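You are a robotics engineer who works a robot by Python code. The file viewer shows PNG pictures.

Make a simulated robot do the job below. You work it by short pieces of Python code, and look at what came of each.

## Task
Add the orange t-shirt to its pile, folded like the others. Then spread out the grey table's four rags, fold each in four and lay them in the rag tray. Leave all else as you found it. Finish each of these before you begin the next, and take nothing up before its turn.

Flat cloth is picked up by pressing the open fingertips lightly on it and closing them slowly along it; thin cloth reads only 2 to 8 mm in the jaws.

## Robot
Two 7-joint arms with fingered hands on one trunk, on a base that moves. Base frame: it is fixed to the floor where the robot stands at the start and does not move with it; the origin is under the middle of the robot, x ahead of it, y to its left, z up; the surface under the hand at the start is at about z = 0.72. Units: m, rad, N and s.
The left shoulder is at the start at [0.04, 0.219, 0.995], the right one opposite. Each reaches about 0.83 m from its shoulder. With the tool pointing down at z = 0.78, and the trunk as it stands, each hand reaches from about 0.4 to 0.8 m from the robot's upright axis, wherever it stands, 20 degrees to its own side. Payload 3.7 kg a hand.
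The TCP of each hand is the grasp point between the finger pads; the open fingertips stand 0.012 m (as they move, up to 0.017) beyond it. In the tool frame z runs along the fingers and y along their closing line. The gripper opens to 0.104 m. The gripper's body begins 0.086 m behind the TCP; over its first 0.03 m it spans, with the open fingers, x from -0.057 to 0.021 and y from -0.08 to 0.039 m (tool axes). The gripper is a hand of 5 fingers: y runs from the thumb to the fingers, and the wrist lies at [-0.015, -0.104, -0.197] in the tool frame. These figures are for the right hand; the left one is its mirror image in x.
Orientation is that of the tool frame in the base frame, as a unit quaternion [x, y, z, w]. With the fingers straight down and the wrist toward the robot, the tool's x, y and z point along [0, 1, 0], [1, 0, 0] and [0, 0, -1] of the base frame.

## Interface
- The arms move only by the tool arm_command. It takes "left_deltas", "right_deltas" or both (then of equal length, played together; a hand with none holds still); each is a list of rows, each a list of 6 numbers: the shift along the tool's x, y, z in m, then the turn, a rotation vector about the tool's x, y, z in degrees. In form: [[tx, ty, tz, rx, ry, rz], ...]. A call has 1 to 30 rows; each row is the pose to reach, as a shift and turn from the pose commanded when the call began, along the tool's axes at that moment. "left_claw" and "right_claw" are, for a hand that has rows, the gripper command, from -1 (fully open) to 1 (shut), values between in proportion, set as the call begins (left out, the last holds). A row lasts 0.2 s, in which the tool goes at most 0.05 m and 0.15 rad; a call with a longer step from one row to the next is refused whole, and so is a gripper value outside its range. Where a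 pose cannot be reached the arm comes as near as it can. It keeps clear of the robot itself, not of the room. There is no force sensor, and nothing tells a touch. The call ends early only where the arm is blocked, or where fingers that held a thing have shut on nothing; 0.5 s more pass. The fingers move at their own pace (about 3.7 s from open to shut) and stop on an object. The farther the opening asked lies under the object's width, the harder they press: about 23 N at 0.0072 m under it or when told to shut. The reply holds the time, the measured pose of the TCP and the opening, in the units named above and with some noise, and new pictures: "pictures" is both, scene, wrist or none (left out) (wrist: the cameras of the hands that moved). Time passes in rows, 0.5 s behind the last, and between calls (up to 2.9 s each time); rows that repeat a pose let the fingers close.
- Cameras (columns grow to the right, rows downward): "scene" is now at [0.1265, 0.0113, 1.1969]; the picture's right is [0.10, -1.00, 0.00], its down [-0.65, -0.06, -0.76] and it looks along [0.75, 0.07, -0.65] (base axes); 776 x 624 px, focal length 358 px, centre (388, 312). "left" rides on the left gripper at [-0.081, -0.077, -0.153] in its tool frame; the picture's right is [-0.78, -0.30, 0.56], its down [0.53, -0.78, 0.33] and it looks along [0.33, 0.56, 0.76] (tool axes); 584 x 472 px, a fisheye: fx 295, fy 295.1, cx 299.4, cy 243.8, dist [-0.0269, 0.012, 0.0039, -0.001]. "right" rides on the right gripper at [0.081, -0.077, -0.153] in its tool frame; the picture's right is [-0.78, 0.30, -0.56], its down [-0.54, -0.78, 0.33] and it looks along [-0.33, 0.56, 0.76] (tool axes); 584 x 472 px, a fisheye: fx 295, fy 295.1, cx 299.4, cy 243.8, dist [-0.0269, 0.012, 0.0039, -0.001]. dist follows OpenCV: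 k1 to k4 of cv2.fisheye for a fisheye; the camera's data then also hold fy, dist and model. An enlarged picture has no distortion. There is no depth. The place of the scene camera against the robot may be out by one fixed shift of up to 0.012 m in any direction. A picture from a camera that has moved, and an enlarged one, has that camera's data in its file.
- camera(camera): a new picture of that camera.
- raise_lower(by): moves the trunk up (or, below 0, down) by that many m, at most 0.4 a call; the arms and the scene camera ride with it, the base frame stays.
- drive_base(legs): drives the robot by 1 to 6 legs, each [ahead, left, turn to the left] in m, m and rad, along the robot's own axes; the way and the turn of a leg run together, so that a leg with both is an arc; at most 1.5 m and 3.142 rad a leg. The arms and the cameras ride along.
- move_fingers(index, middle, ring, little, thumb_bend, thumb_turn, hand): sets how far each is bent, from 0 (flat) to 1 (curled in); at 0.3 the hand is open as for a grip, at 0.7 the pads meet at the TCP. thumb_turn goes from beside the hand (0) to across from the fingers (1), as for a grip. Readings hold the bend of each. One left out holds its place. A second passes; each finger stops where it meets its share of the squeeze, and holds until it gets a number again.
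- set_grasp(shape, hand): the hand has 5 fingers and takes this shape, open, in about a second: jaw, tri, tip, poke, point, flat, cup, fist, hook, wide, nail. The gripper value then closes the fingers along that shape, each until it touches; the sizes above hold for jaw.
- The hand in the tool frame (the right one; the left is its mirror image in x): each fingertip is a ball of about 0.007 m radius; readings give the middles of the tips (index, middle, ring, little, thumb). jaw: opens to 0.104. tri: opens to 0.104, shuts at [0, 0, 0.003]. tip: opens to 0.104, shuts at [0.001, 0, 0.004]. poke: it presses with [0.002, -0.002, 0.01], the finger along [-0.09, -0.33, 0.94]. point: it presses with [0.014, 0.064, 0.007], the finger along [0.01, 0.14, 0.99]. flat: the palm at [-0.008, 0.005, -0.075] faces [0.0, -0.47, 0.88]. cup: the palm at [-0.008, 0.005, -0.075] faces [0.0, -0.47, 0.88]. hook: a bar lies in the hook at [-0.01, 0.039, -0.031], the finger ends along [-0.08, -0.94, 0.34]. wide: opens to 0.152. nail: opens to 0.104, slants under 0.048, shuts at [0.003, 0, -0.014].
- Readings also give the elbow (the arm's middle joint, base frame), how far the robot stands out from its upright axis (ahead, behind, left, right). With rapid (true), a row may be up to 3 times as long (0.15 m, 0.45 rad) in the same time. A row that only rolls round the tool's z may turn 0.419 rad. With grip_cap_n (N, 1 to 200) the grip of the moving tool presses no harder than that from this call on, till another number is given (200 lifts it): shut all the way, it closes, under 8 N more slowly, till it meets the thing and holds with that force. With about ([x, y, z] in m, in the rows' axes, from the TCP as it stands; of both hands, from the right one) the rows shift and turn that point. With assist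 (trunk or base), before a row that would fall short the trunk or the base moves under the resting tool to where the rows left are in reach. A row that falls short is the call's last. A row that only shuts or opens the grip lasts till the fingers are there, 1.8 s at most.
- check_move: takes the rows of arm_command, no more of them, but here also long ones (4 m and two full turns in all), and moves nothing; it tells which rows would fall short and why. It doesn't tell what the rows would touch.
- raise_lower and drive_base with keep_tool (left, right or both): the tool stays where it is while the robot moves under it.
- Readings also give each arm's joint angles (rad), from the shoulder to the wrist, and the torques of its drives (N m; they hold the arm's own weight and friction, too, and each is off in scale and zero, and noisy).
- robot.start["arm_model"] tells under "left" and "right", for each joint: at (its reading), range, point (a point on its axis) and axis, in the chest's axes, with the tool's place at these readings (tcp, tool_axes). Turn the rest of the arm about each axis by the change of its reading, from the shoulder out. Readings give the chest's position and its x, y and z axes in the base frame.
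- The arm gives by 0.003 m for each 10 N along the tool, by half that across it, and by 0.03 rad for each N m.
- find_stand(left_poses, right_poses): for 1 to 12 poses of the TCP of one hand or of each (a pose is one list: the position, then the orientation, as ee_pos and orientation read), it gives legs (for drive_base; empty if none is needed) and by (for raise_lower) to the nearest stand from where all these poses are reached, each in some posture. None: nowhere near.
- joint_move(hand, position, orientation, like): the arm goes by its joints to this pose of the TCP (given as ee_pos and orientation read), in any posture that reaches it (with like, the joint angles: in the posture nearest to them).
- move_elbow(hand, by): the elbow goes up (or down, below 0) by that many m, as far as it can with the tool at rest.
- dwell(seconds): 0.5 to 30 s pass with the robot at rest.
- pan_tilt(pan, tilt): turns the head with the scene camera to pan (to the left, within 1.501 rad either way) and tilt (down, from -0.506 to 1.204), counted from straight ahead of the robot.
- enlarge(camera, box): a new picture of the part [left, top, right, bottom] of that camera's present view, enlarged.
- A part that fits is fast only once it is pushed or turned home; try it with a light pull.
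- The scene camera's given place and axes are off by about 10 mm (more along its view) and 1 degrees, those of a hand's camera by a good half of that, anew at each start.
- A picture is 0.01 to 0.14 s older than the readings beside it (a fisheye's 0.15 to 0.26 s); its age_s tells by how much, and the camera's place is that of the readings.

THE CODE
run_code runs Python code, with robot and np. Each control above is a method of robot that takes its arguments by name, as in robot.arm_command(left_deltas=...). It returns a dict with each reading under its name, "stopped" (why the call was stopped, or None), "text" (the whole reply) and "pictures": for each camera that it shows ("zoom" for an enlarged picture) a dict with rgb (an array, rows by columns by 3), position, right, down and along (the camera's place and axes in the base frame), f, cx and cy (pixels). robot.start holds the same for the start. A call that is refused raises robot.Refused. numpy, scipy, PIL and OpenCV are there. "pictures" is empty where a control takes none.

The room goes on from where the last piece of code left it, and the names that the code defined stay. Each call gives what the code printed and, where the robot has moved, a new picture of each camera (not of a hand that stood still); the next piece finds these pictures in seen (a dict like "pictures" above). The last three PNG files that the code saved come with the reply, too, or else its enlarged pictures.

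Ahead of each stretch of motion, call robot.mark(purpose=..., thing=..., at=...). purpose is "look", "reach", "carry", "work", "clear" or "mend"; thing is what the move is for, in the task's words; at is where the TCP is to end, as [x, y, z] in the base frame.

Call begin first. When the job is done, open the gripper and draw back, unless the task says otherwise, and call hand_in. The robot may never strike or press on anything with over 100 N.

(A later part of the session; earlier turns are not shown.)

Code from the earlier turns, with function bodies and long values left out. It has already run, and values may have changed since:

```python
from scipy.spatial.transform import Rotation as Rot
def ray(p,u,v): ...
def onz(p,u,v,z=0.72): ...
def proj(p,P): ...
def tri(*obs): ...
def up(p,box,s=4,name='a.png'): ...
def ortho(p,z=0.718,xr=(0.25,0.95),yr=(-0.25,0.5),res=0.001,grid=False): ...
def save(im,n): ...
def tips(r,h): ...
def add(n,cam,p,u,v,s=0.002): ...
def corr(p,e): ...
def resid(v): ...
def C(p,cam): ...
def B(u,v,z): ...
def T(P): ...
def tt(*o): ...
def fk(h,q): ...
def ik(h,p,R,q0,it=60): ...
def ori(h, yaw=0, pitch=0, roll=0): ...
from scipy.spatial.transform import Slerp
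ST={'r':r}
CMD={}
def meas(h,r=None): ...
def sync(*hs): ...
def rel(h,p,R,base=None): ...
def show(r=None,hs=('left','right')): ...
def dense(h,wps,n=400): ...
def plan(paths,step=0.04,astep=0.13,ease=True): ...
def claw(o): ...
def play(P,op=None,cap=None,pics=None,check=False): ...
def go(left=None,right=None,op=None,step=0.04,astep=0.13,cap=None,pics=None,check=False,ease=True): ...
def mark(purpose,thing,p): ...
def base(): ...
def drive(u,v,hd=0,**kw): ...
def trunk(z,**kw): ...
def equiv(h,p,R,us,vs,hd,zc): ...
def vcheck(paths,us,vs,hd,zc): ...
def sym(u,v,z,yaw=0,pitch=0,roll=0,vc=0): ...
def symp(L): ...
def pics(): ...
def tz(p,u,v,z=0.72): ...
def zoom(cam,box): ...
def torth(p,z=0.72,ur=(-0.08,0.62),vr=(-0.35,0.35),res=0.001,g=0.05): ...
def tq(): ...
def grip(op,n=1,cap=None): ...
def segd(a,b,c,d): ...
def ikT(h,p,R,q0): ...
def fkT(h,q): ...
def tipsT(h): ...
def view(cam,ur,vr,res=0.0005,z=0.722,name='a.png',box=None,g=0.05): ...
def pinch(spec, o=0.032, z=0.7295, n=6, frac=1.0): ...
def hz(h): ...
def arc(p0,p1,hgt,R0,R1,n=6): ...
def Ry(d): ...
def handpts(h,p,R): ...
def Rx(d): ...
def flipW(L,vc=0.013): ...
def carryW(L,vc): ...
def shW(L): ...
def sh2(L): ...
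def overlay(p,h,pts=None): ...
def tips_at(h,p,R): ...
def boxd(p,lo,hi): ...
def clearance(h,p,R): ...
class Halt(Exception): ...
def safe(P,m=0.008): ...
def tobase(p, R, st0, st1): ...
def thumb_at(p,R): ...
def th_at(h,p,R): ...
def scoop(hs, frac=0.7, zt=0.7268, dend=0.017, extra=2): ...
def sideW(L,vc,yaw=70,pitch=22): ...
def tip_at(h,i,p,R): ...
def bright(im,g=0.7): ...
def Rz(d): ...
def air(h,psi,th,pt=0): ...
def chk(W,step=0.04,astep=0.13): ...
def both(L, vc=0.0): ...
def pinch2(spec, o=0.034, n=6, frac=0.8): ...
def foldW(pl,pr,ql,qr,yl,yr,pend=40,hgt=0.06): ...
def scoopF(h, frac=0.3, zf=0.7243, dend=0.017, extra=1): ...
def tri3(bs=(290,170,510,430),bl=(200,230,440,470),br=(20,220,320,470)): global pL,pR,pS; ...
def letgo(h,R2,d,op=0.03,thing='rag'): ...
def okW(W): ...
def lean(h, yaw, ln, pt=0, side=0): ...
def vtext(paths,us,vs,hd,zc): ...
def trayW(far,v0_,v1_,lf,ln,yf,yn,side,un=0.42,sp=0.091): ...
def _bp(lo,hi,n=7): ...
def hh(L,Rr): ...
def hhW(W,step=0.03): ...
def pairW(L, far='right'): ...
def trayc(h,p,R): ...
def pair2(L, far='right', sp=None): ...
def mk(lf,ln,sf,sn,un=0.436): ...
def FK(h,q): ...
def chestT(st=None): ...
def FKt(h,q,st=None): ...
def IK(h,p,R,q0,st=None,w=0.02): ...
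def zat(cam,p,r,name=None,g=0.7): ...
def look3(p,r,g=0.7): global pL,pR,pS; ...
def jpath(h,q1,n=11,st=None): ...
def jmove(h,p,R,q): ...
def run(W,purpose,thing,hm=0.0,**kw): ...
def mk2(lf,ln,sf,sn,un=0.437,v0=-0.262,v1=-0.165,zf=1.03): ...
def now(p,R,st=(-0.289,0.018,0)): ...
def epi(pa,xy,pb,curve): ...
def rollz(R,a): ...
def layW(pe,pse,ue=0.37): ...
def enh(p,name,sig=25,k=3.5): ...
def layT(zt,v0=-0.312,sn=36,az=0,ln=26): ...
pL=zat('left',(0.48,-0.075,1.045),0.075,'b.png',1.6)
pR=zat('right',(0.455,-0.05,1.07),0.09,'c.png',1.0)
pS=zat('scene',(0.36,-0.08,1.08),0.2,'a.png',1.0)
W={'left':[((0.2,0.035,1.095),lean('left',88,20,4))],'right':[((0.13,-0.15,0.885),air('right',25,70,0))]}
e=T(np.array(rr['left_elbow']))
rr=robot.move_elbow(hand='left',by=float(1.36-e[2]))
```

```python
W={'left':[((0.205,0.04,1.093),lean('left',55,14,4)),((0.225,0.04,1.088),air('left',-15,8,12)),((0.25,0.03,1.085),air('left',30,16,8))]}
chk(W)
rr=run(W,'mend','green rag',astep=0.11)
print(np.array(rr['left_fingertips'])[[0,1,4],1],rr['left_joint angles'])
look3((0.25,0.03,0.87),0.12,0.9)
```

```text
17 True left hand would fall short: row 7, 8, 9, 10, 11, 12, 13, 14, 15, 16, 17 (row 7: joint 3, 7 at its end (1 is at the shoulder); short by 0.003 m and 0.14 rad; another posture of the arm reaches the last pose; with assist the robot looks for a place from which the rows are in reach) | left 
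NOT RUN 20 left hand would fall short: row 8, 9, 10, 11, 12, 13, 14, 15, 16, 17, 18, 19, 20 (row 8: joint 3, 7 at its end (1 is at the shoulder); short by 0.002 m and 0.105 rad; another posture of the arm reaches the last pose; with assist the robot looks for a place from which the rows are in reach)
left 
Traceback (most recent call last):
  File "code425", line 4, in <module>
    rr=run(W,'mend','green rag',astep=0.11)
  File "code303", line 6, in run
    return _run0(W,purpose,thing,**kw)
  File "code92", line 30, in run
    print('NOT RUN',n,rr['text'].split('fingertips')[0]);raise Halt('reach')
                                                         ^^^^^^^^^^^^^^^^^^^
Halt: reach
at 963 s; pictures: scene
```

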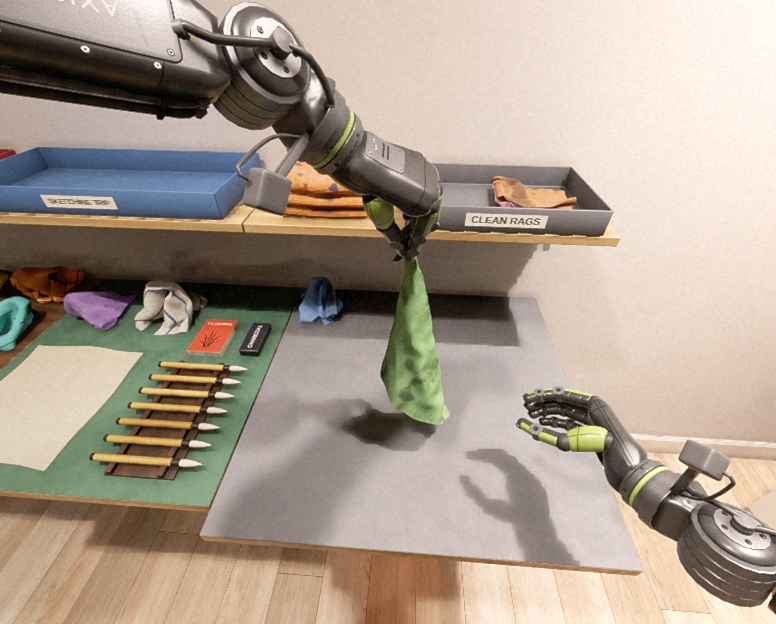

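```python
pT=np.array([0.24,0.04,1.088]);RTg=air('left',-10,14,14)
q00=np.array(ST['r']['left_joint angles'])
q1,e=IK('left',pT,RTg,np.array([2.45,0.45,-2.25,1.9,0.9,-0.7,1.7]));print(np.round(q1,2),e)
PP=[]
for t in np.linspace(0,1,15)[1:]:
    p,R,_=FKt('left',q00+(q1-q00)*t);PP.append((p,R));print(np.round(p,3),np.round(R[:,2],2),round(np.degrees(np.arctan2(R[1,1],R[0,1]))))
off=CMD['left'][0]-FKt('left',q00)[0];print(off)
r=play({'left':[(p+off,R) for p,R in PP]},check=True)
```

```text
[ 2.41  0.47 -2.16  1.87  1.37 -0.72  1.54] 0.0006022690793369091
[0.202 0.014 1.108] [ 0.35 -0.16 -0.92] -87
[ 0.207 -0.003  1.121] [ 0.36 -0.24 -0.9 ] -83
[ 0.213 -0.016  1.133] [ 0.37 -0.31 -0.88] -79
[ 0.221 -0.024  1.144] [ 0.38 -0.36 -0.85] -73
[ 0.229 -0.028  1.153] [ 0.39 -0.4  -0.83] -67
[ 0.238 -0.029  1.159] [ 0.4  -0.42 -0.81] -60
[ 0.247 -0.026  1.162] [ 0.41 -0.43 -0.8 ] -52
[ 0.254 -0.021  1.161] [ 0.41 -0.43 -0.8 ] -43
[ 0.26  -0.013  1.156] [ 0.41 -0.42 -0.81] -35
[ 0.263 -0.004  1.147] [ 0.39 -0.4  -0.83] -28
[0.263 0.006 1.136] [ 0.37 -0.37 -0.85] -21
[0.26  0.017 1.122] [ 0.33 -0.34 -0.88] -15
[0.252 0.029 1.105] [ 0.27 -0.31 -0.91] -11
[0.24  0.04  1.088] [ 0.2  -0.27 -0.94] -7
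[ 0.0011  0.0001 -0.0013]
14 rows: every row is in reach
left fingertips at the last pose, as now bent (base frame): [[0.56, 0.134, 1.084], [0.559, 0.153, 1.08], [0.563, 0.168, 1.08], [0.567, 0.186, 1.088], [0.556, 0.144, 1.083]]
at 963 s; pictures: scene
```

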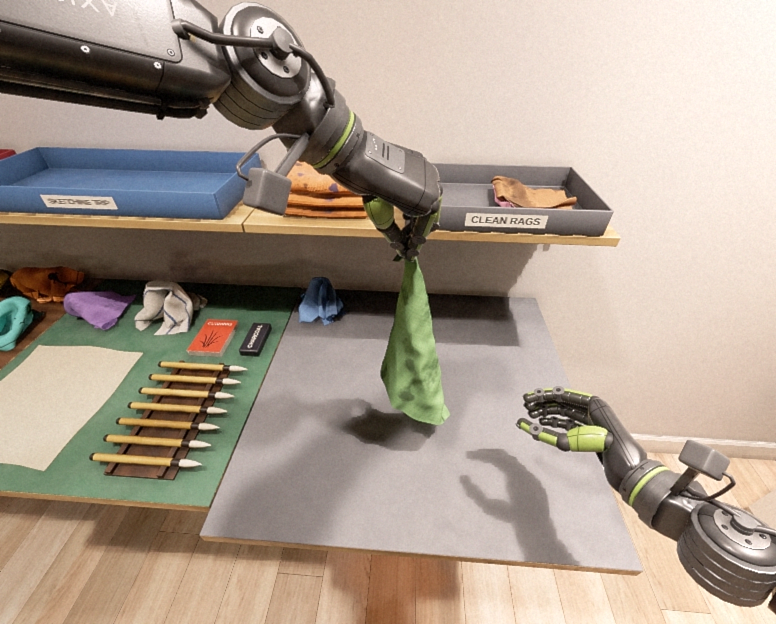

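```python
p0=CMD['left'][0];n=len(PP);rows=[]
for i,(p,R) in enumerate(PP):
    t=(i+1)/n;lin=p0+(pT-p0)*t;rows.append((lin+0.4*(p+off*(1-t)-lin),R))
sl=Slerp([0,1],Rot.from_matrix([RTg,air('left',32,18,8)]))
for f in (0.14,0.3,0.46,0.62,0.77,0.9,1): rows.append((pT+np.array([0.015,-0.012,0])*f,sl(f).as_matrix()))
print(max(np.linalg.norm(Rot.from_matrix(a[1].T@b[1]).as_rotvec()) for a,b in zip([CMD['left']]+rows[:-1],rows)))
r=play({'left':rows},check=True)
if 'every row' in r['text']:
    mark('mend','green rag',rows[-1][0]);rr=play({'left':rows})
    print(np.array(rr['left_fingertips'])[[0,1,4],1],rr['left_joint angles'])
    look3((0.255,0.03,0.87),0.12,0.9)
```

```text
0.12723646229880542
21 rows: every row is in reach
left fingertips at the last pose, as now bent (base frame): [[0.576, 0.125, 1.086], [0.563, 0.138, 1.08], [0.557, 0.152, 1.08], [0.549, 0.169, 1.086], [0.567, 0.13, 1.084]]
[ 0.0045  0.0034 -0.004 ] [2.464, 0.119, -2.187, 1.656, 1.595, -1.154, 2.121]
at 968 s; pictures: scene, left, a.png, b.png, c.png
```

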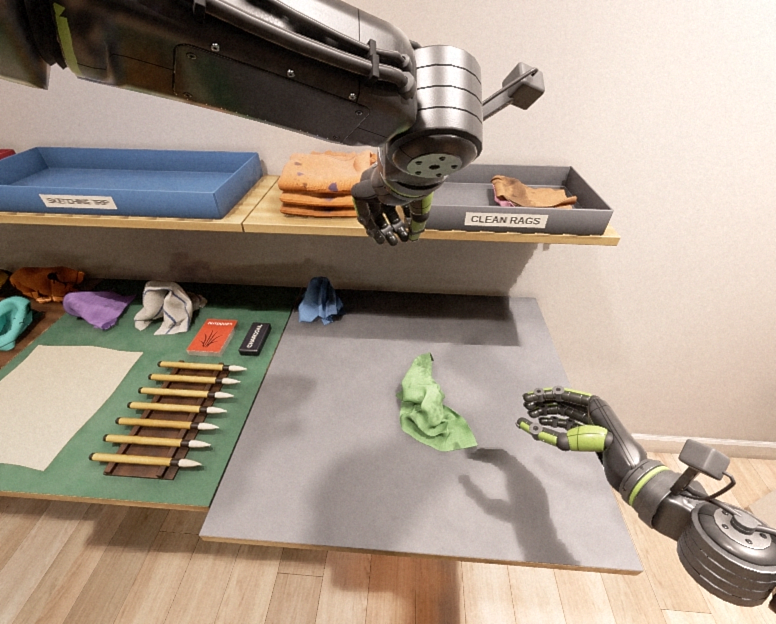

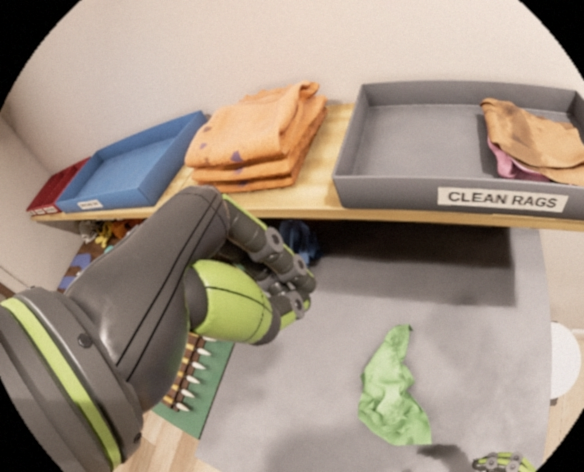

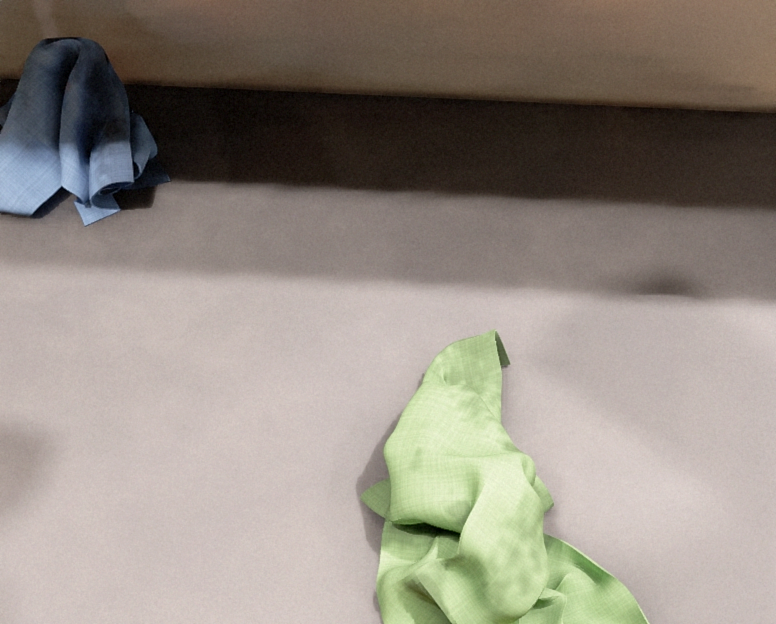

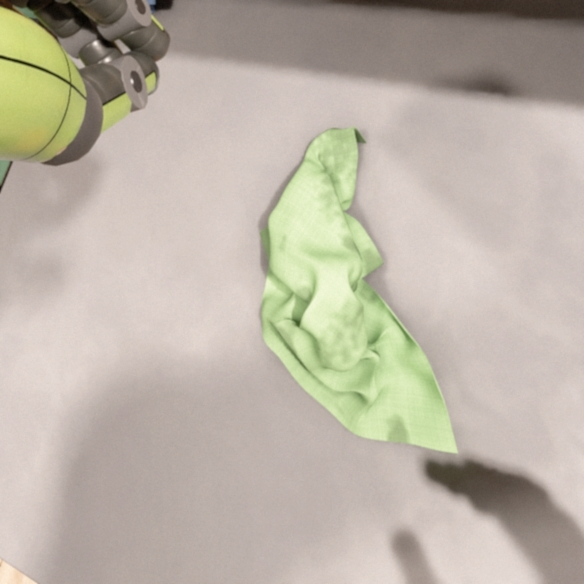

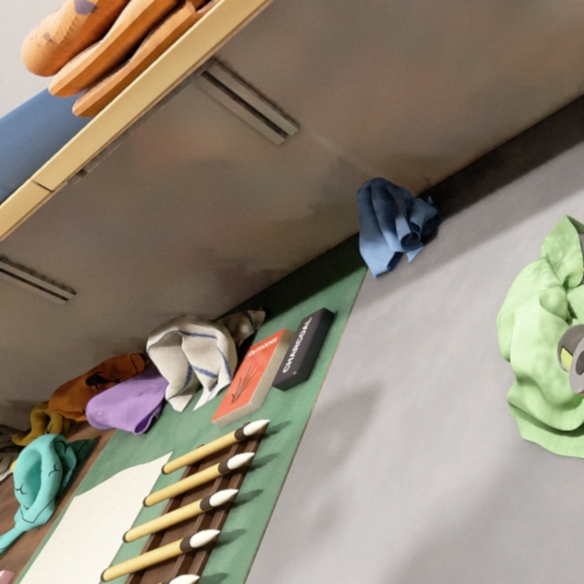

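```python
pS=zat('scene',(0.25,-0.04,0.73),0.13,'a.png',1.0)
for n,xy in dict(tip=(457,452),e1=(400,441),e1b=(355,432),e2=(447,410),e2b=(430,362),far=(356,128),rt=(383,262),lt=(262,235)).items(): print(n,tz(pL,*xy,0.722))
```

```text
tip [ 0.169  -0.1055  0.722 ]
e1 [ 0.1623 -0.0718  0.722 ]
e1b [ 0.1569 -0.0435  0.722 ]
e2 [ 0.1897 -0.0992  0.722 ]
e2b [ 0.2141 -0.0878  0.722 ]
far [ 0.3753 -0.0212  0.722 ]
rt [ 0.2704 -0.0524  0.722 ]
lt [0.2642 0.0437 0.722 ]
at 968 s; pictures: a.png
```

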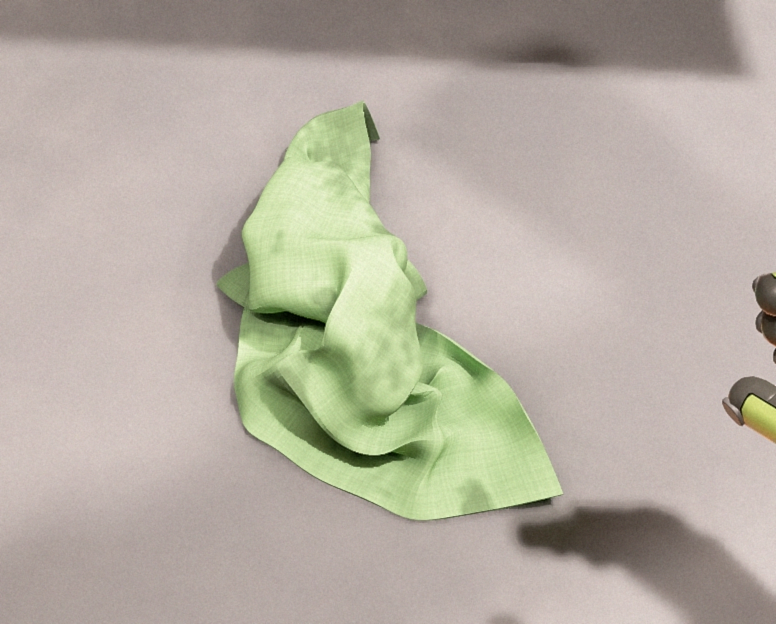

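```python
look3((0.175,-0.095,0.725),0.05,1.0)
```

```text
at 968 s; pictures: a.png, b.png, c.png
```

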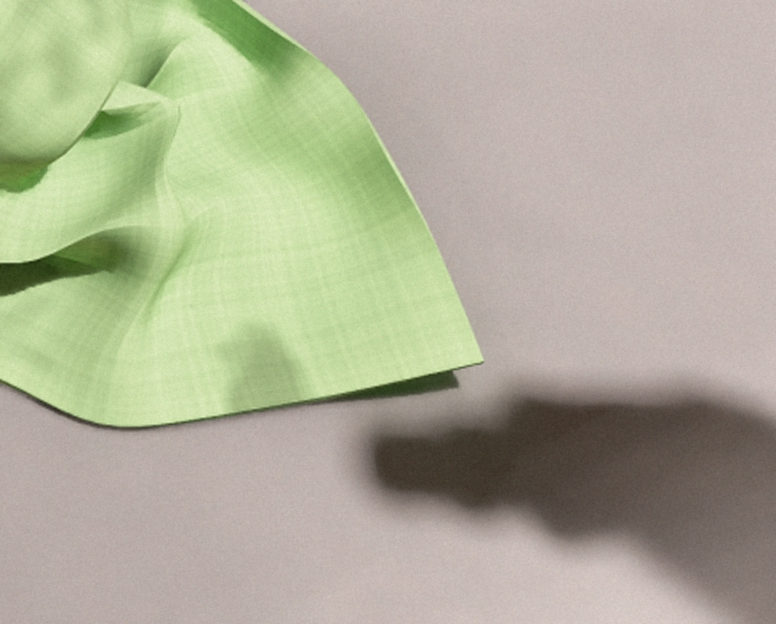

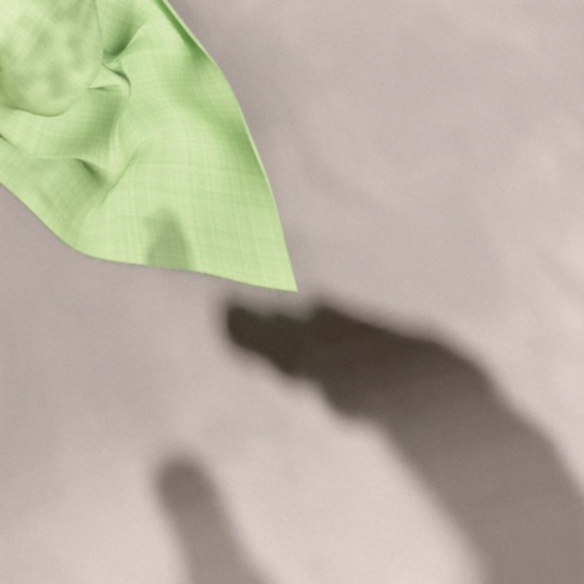

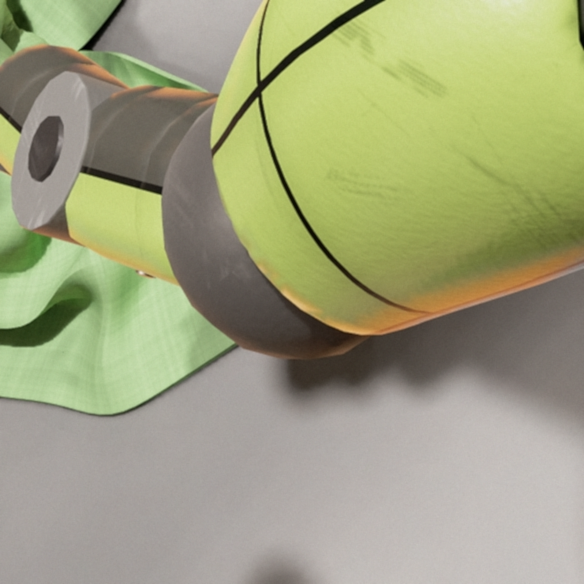

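```python
print('tip',tt((pS,484,363),(pL,298,291)))
print('stain low',tt((pS,228,412),(pL,146,265)),tt((pS,304,400),(pL,190,270)))
print('e2',tt((pS,335,75),(pL,222,72)),epi(pS,(440,250),pL,[(298,291),(272,190),(245,120)])[:2])
print('shadow tip',tz(pS,459,388,0.719))
```

```text
tip (array([ 0.1684, -0.1076,  0.7251]), array([0.0018, 0.0018]))
stain low (array([ 0.159 , -0.0654,  0.7207]), array([0.0015, 0.0015])) (array([ 0.1624, -0.0782,  0.7202]), array([0.0016, 0.0016]))
e2 (array([ 0.2181, -0.0853,  0.7315]), array([0.003, 0.003])) (array([ 0.1788, -0.101 ,  0.741 ]), np.float64(0.0002))
shadow tip [ 0.1668 -0.1061  0.719 ]
at 968 s; pictures: none, as the robot has not moved
```

```python
RG=ori('right',60,3.2);g=np.array([0.1765,-0.091])
W={'right':[((0.16,-0.115,0.81),air('right',-25,28,3)),((g[0],g[1],0.755),RG)],
   'left':[((0.2,0.13,0.99),air('left',20,38,4)),((0.15,0.18,0.89),air('left',20,58,0))]}
print(hhW(W).min());chk(W)
rr=run(W,'mend','green rag',op={'right':0.042,'left':0.03})
print(tipsT('right'),rr['right_joint angles'],rr['left_joint angles'])
look3((0.177,-0.09,0.73),0.06,1.0)
```

```text
0.202
15 True every row is in reach | left 
[[ 0.187  -0.0632  0.7517]
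 [ 0.201  -0.072   0.7513]
 [ 0.2164 -0.0797  0.7553]
 [ 0.2299 -0.0882  0.7676]
 [ 0.1629 -0.1161  0.7495]] [1.857, 0.552, -2.56, 1.796, 0.806, -0.021, 0.892] [1.527, 1.325, -2.042, 2.332, -0.126, -0.541, 2.761]
at 972 s; pictures: scene, right, left, a.png, b.png, c.png
```

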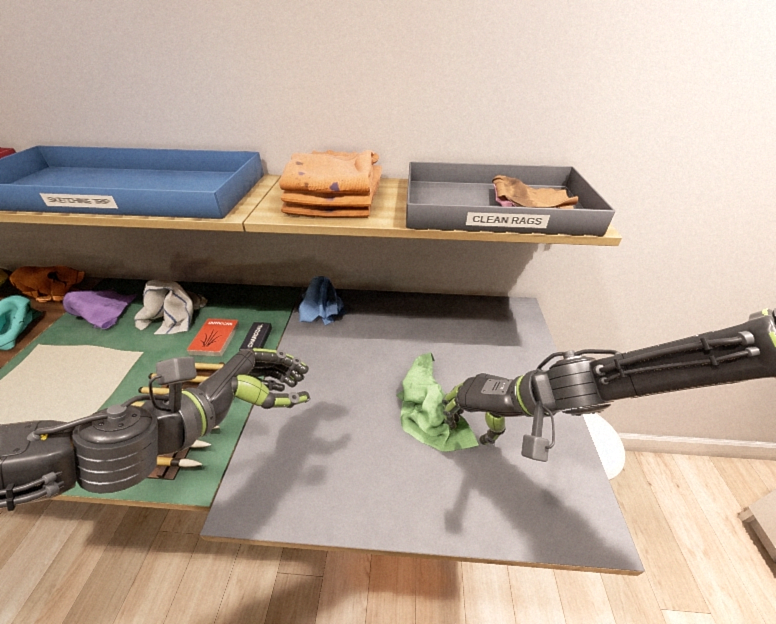

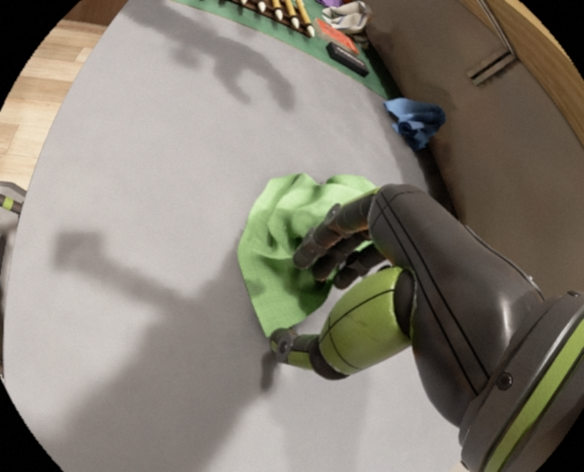

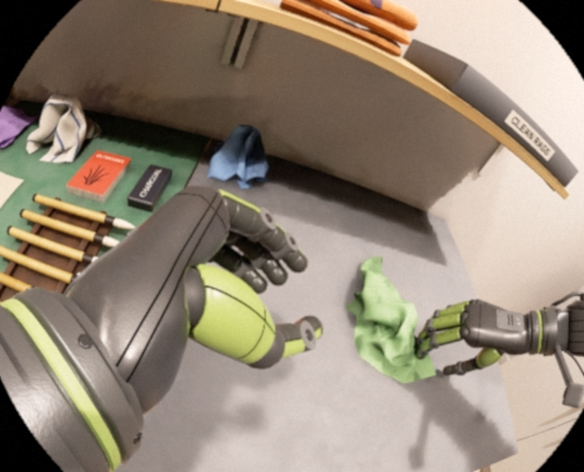

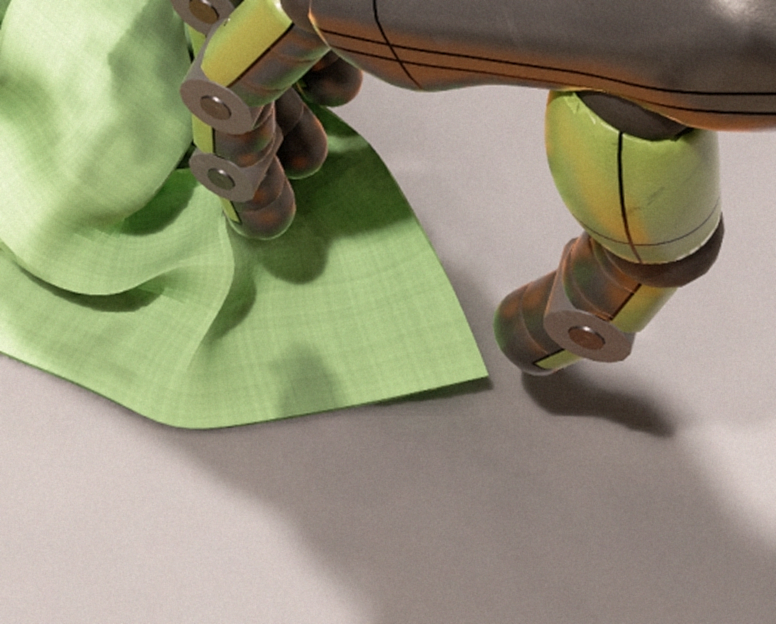

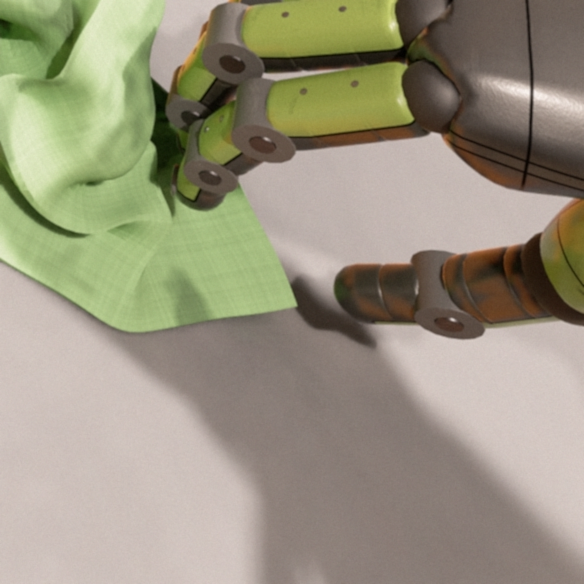

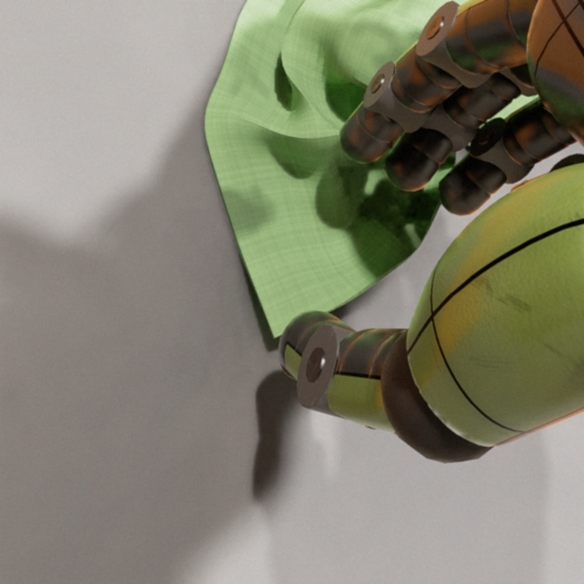

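```python
rr=pinch2({'right':(g[0],g[1],0.7298,RG,0)},o=0.042,n=7)
print(np.array(rr['right_fingertips'])[[0,1,4]],rr['right_joint angles'])
look3((0.177,-0.09,0.73),0.05,1.0)
```

```text
{'right': array([0.9, 0.8, 2.7])}
right [ 0.1765 -0.091   0.7298] y idx/mid/thumb [-0.004  -0.0042 -0.0101]
[[ 0.0071 -0.004   0.0017]
 [-0.0106 -0.0042  0.0023]
 [-0.0008 -0.0101  0.0007]] [1.765, 0.562, -2.512, 1.751, 0.778, -0.037, 0.867]
at 977 s; pictures: scene, right, a.png, b.png, c.png
```

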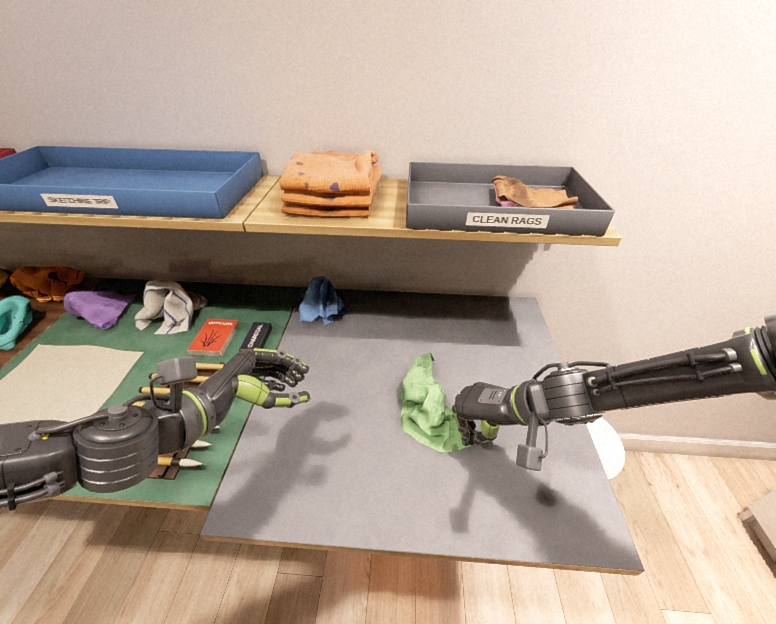

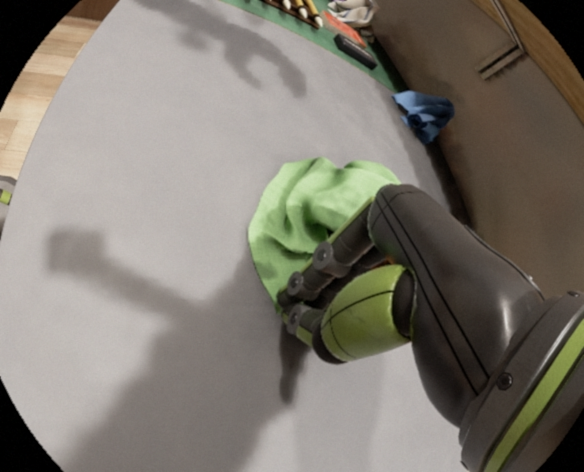

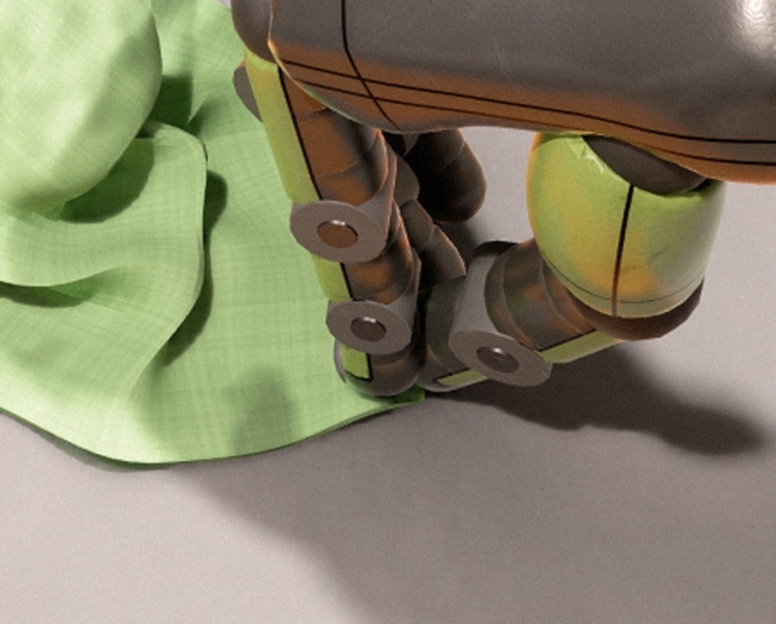

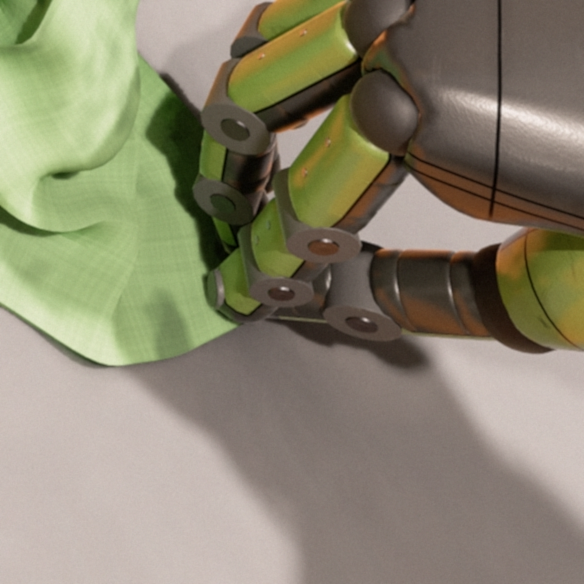

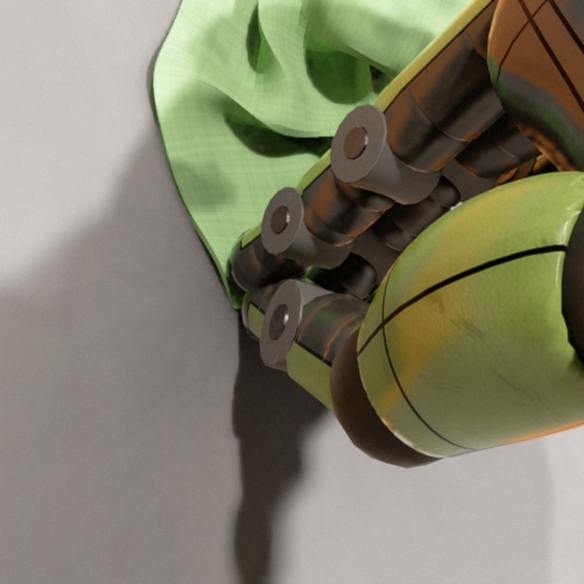

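```python
RG=ori('right',60,0.8);g=np.array([0.184,-0.074])
p0,R0=CMD['right'];sl=Slerp([0,1],Rot.from_matrix([R0,RG]))
P={'right':[(np.r_[p0[:2]+(g-p0[:2])*f,z],sl(f).as_matrix()) for f,z in ((0,0.738),(0.15,0.746),(0.4,0.749),(0.7,0.75),(0.9,0.75),(1,0.75),(1,0.75))]}
mark('mend','green rag',P['right'][-1][0]);rr=play(P,{'right':0.04})
print(tipsT('right'),rr['right_joint angles'])
look3((0.18,-0.08,0.73),0.06,1.0)
```

```text
[[ 0.193  -0.0473  0.7448]
 [ 0.2078 -0.0558  0.7448]
 [ 0.2218 -0.063   0.7478]
 [ 0.2362 -0.0698  0.7618]
 [ 0.1703 -0.0977  0.7457]] [1.845, 0.461, -2.557, 1.745, 1.243, -0.037, 0.52]
at 978 s; pictures: scene, right, a.png, b.png, c.png
```

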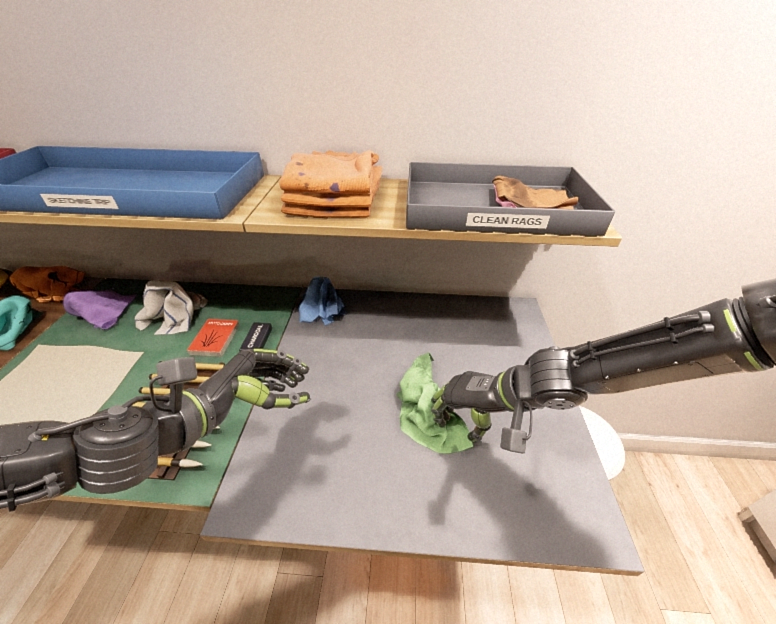

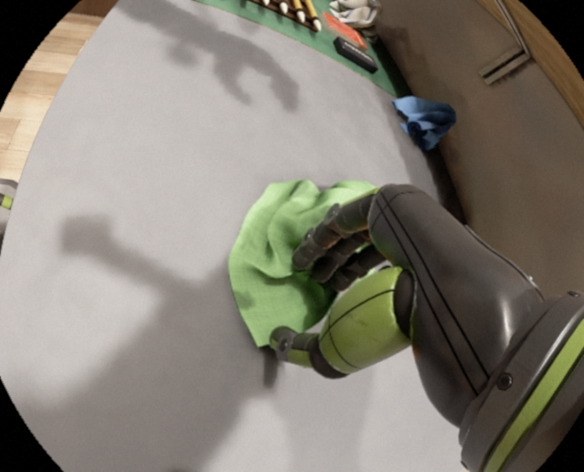

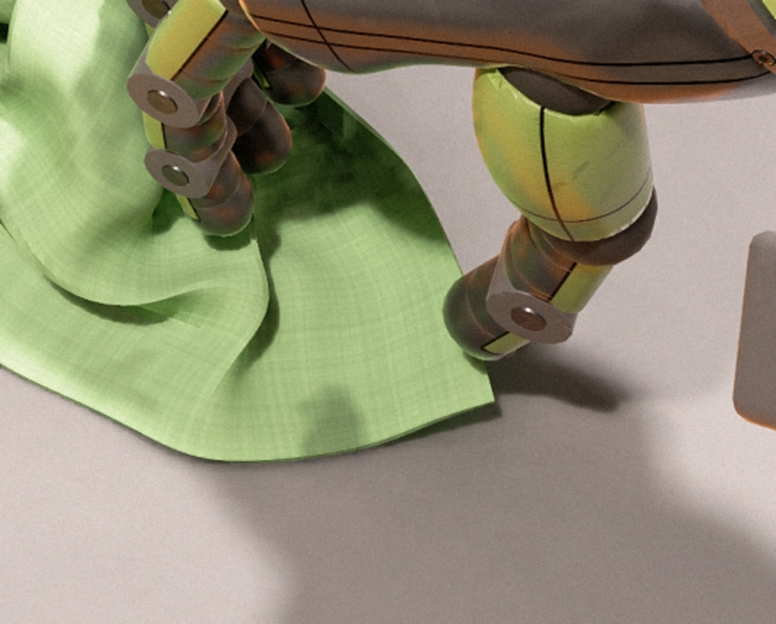

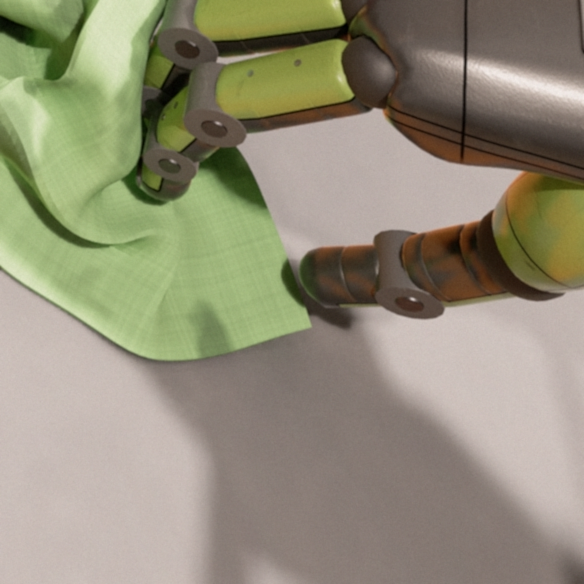

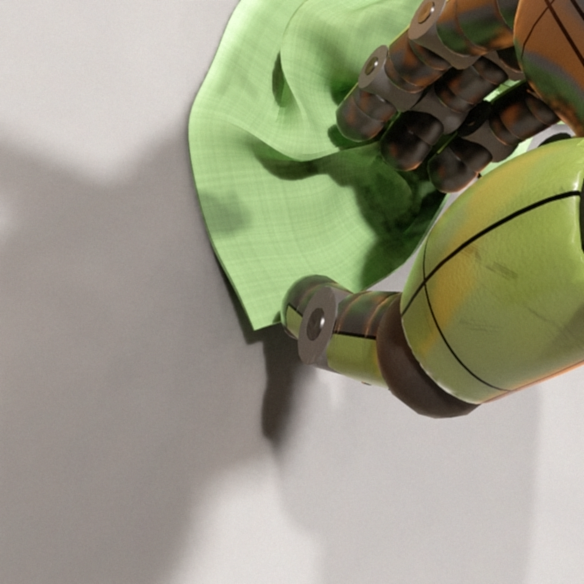

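```python
print('tip',tt((pS,495,403),(pL,311,328),(pR,254,331)))
print('fold',tt((pS,268,300),(pL,172,220),(pR,305,160)),tt((pS,225,370),(pR,255,135)))
print('e1',tz(pS,350,452,0.722),'e2',tt((pS,400,160),(pL,238,150)))
print('thumb',tt((pS,478,318),(pL,328,277),(pR,310,308)),'idx',tt((pS,224,207),(pR,364,116)))
```

```text
tip (array([ 0.1634, -0.099 ,  0.7261]), array([0.0014, 0.0014, 0.0001]))
fold (array([ 0.1845, -0.0542,  0.7275]), array([0.0014, 0.0014, 0.001 ])) (array([ 0.1685, -0.0458,  0.7261]), array([0.0003, 0.0003]))
e1 [ 0.1546 -0.0704  0.722 ] e2 (array([ 0.2116, -0.0832,  0.7341]), array([0.0021, 0.0021]))
thumb (array([ 0.1727, -0.095 ,  0.7411]), array([0.0015, 0.001 , 0.0007])) idx (array([ 0.1934, -0.0449,  0.7459]), array([0.0007, 0.0007]))
at 978 s; pictures: none, as the robot has not moved
```

```python
g=np.array([0.1768,-0.0745]);RG=ori('right',60,1.2)
P={'right':[(np.r_[g,z],RG) for z in (0.742,0.735,0.7303)]};rr=play(P)
print(np.round((meas('right')[0]-CMD['right'][0])*1000,1));print(tipsT('right'))
look3((0.18,-0.08,0.73),0.05,1.0)
```

```text
[1.1 1.  1.7]
[[ 0.1862 -0.0475  0.7279]
 [ 0.201  -0.0561  0.728 ]
 [ 0.215  -0.0633  0.731 ]
 [ 0.2294 -0.07    0.7451]
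 [ 0.1629 -0.0989  0.7281]]
at 979 s; pictures: scene, right, a.png, b.png, c.png
```

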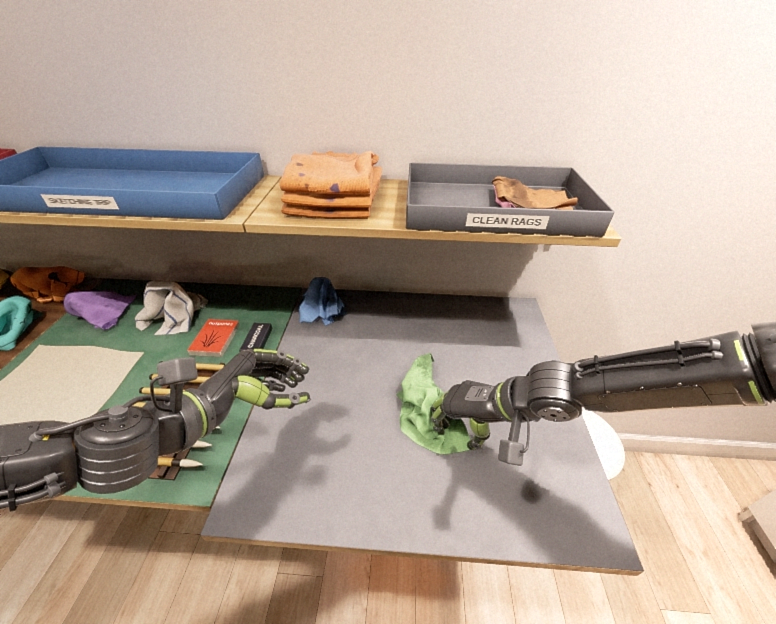

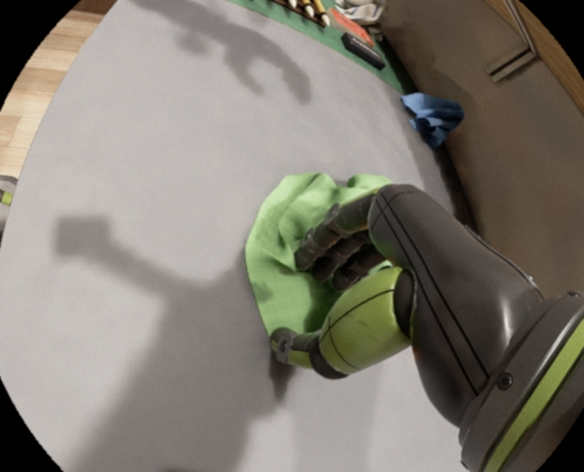

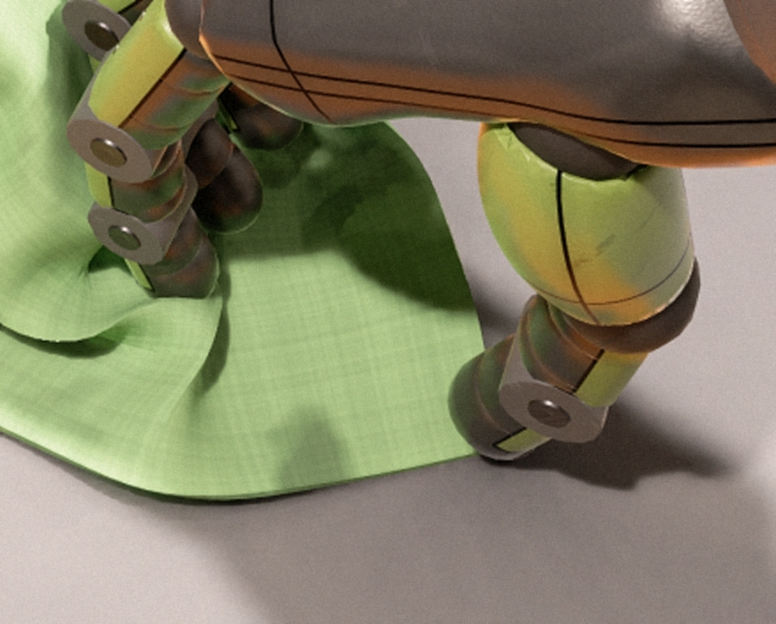

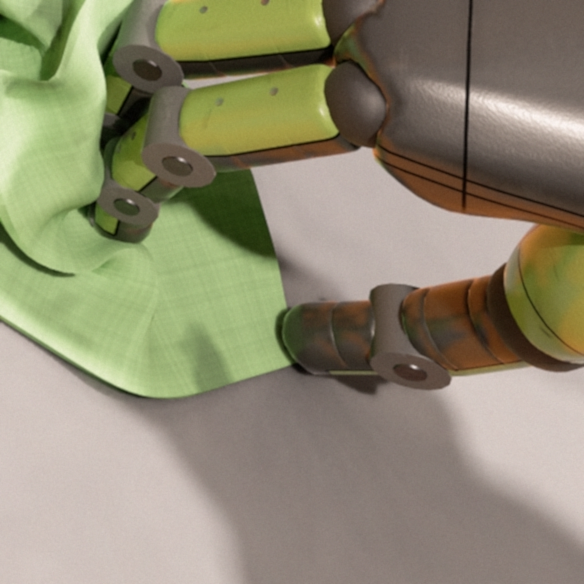

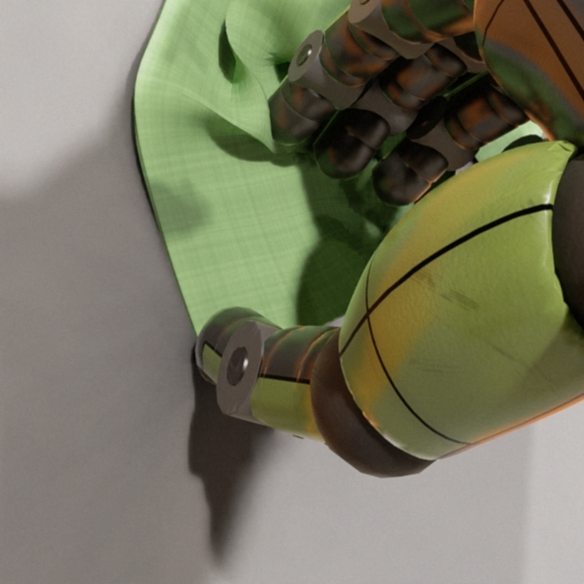

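```python
P={'right':[(np.r_[g,z],RG) for z in (0.7299,0.7299,0.7299,0.7297,0.7296,0.7295,0.7295,0.7295)]};rr=play(P,{'right':0},cap=15)
print(np.round((meas('right')[0]-CMD['right'][0])*1000,1));print(np.array(rr['right_fingertips'])[[0,1,4]])
look3((0.18,-0.08,0.73),0.05,1.0)
```

```text
[1.9 1.8 2.8]
[[ 0.003  -0.0006  0.0022]
 [-0.0119  0.0017  0.0047]
 [-0.0014 -0.009   0.0042]]
at 984 s; pictures: scene, right, a.png, b.png, c.png
```

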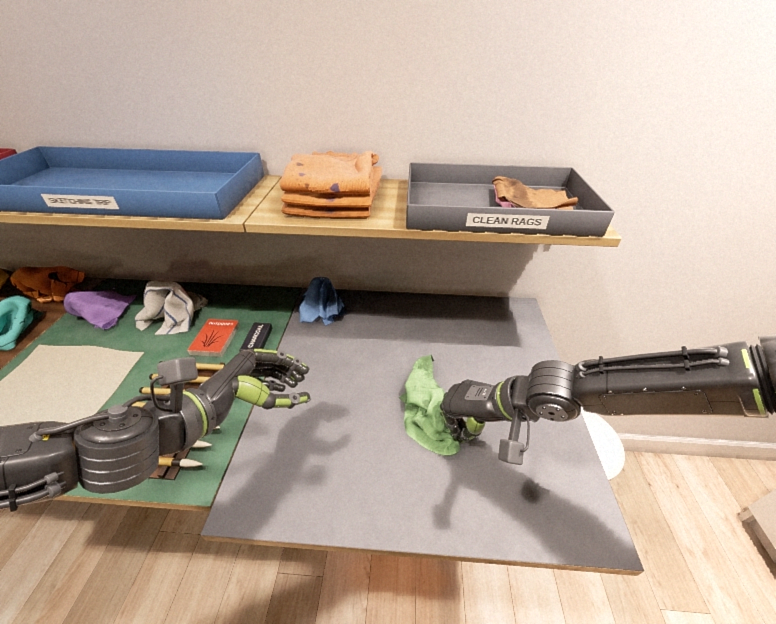

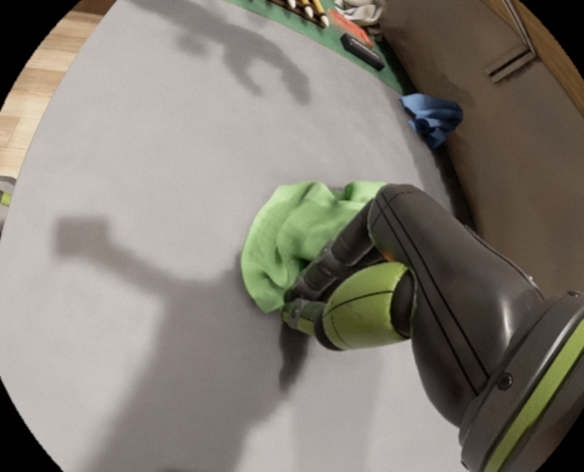

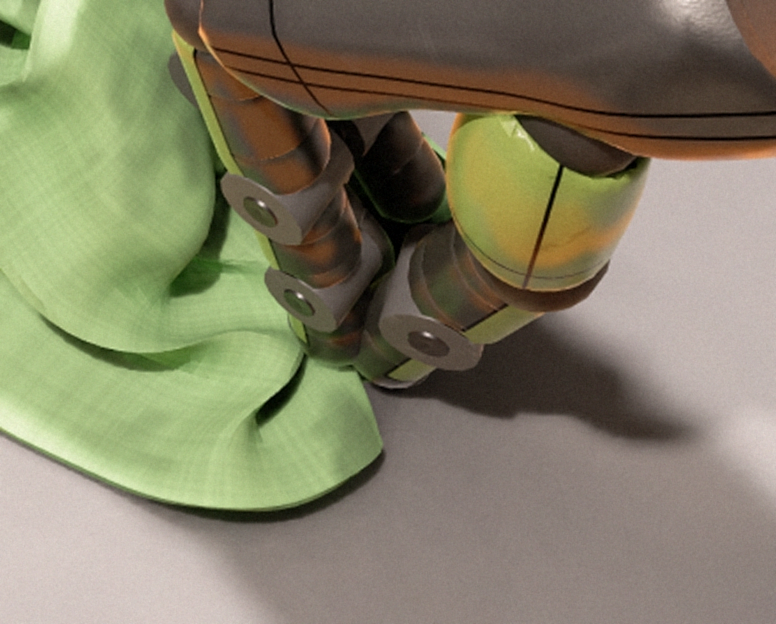

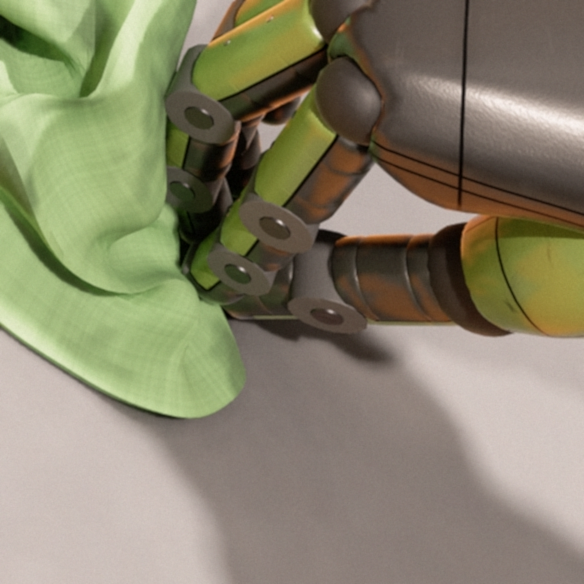

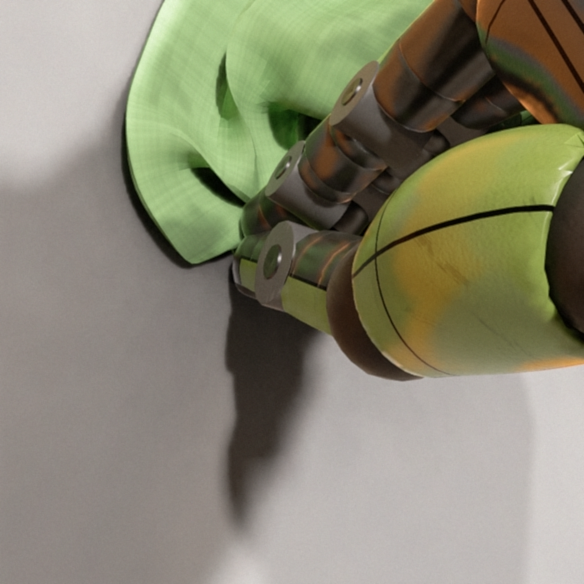

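```python
W={'right':[((0.18,-0.071,0.75),RG),((0.19,-0.06,0.79),ori('right',50,3))]}
rr=run(W,'mend','green rag',step=0.018)
print(np.array(rr['right_fingertips'])[[0,1,4]],rr['right_joint angles'])
look3((0.19,-0.06,0.765),0.06,1.0)
```

```text
[[ 0.003  -0.0006  0.0022]
 [-0.0119  0.0017  0.0047]
 [-0.0014 -0.009   0.0042]] [1.613, 0.703, -2.042, 1.859, 1.056, -0.497, 0.597]
at 989 s; pictures: scene, right, a.png, b.png, c.png
```

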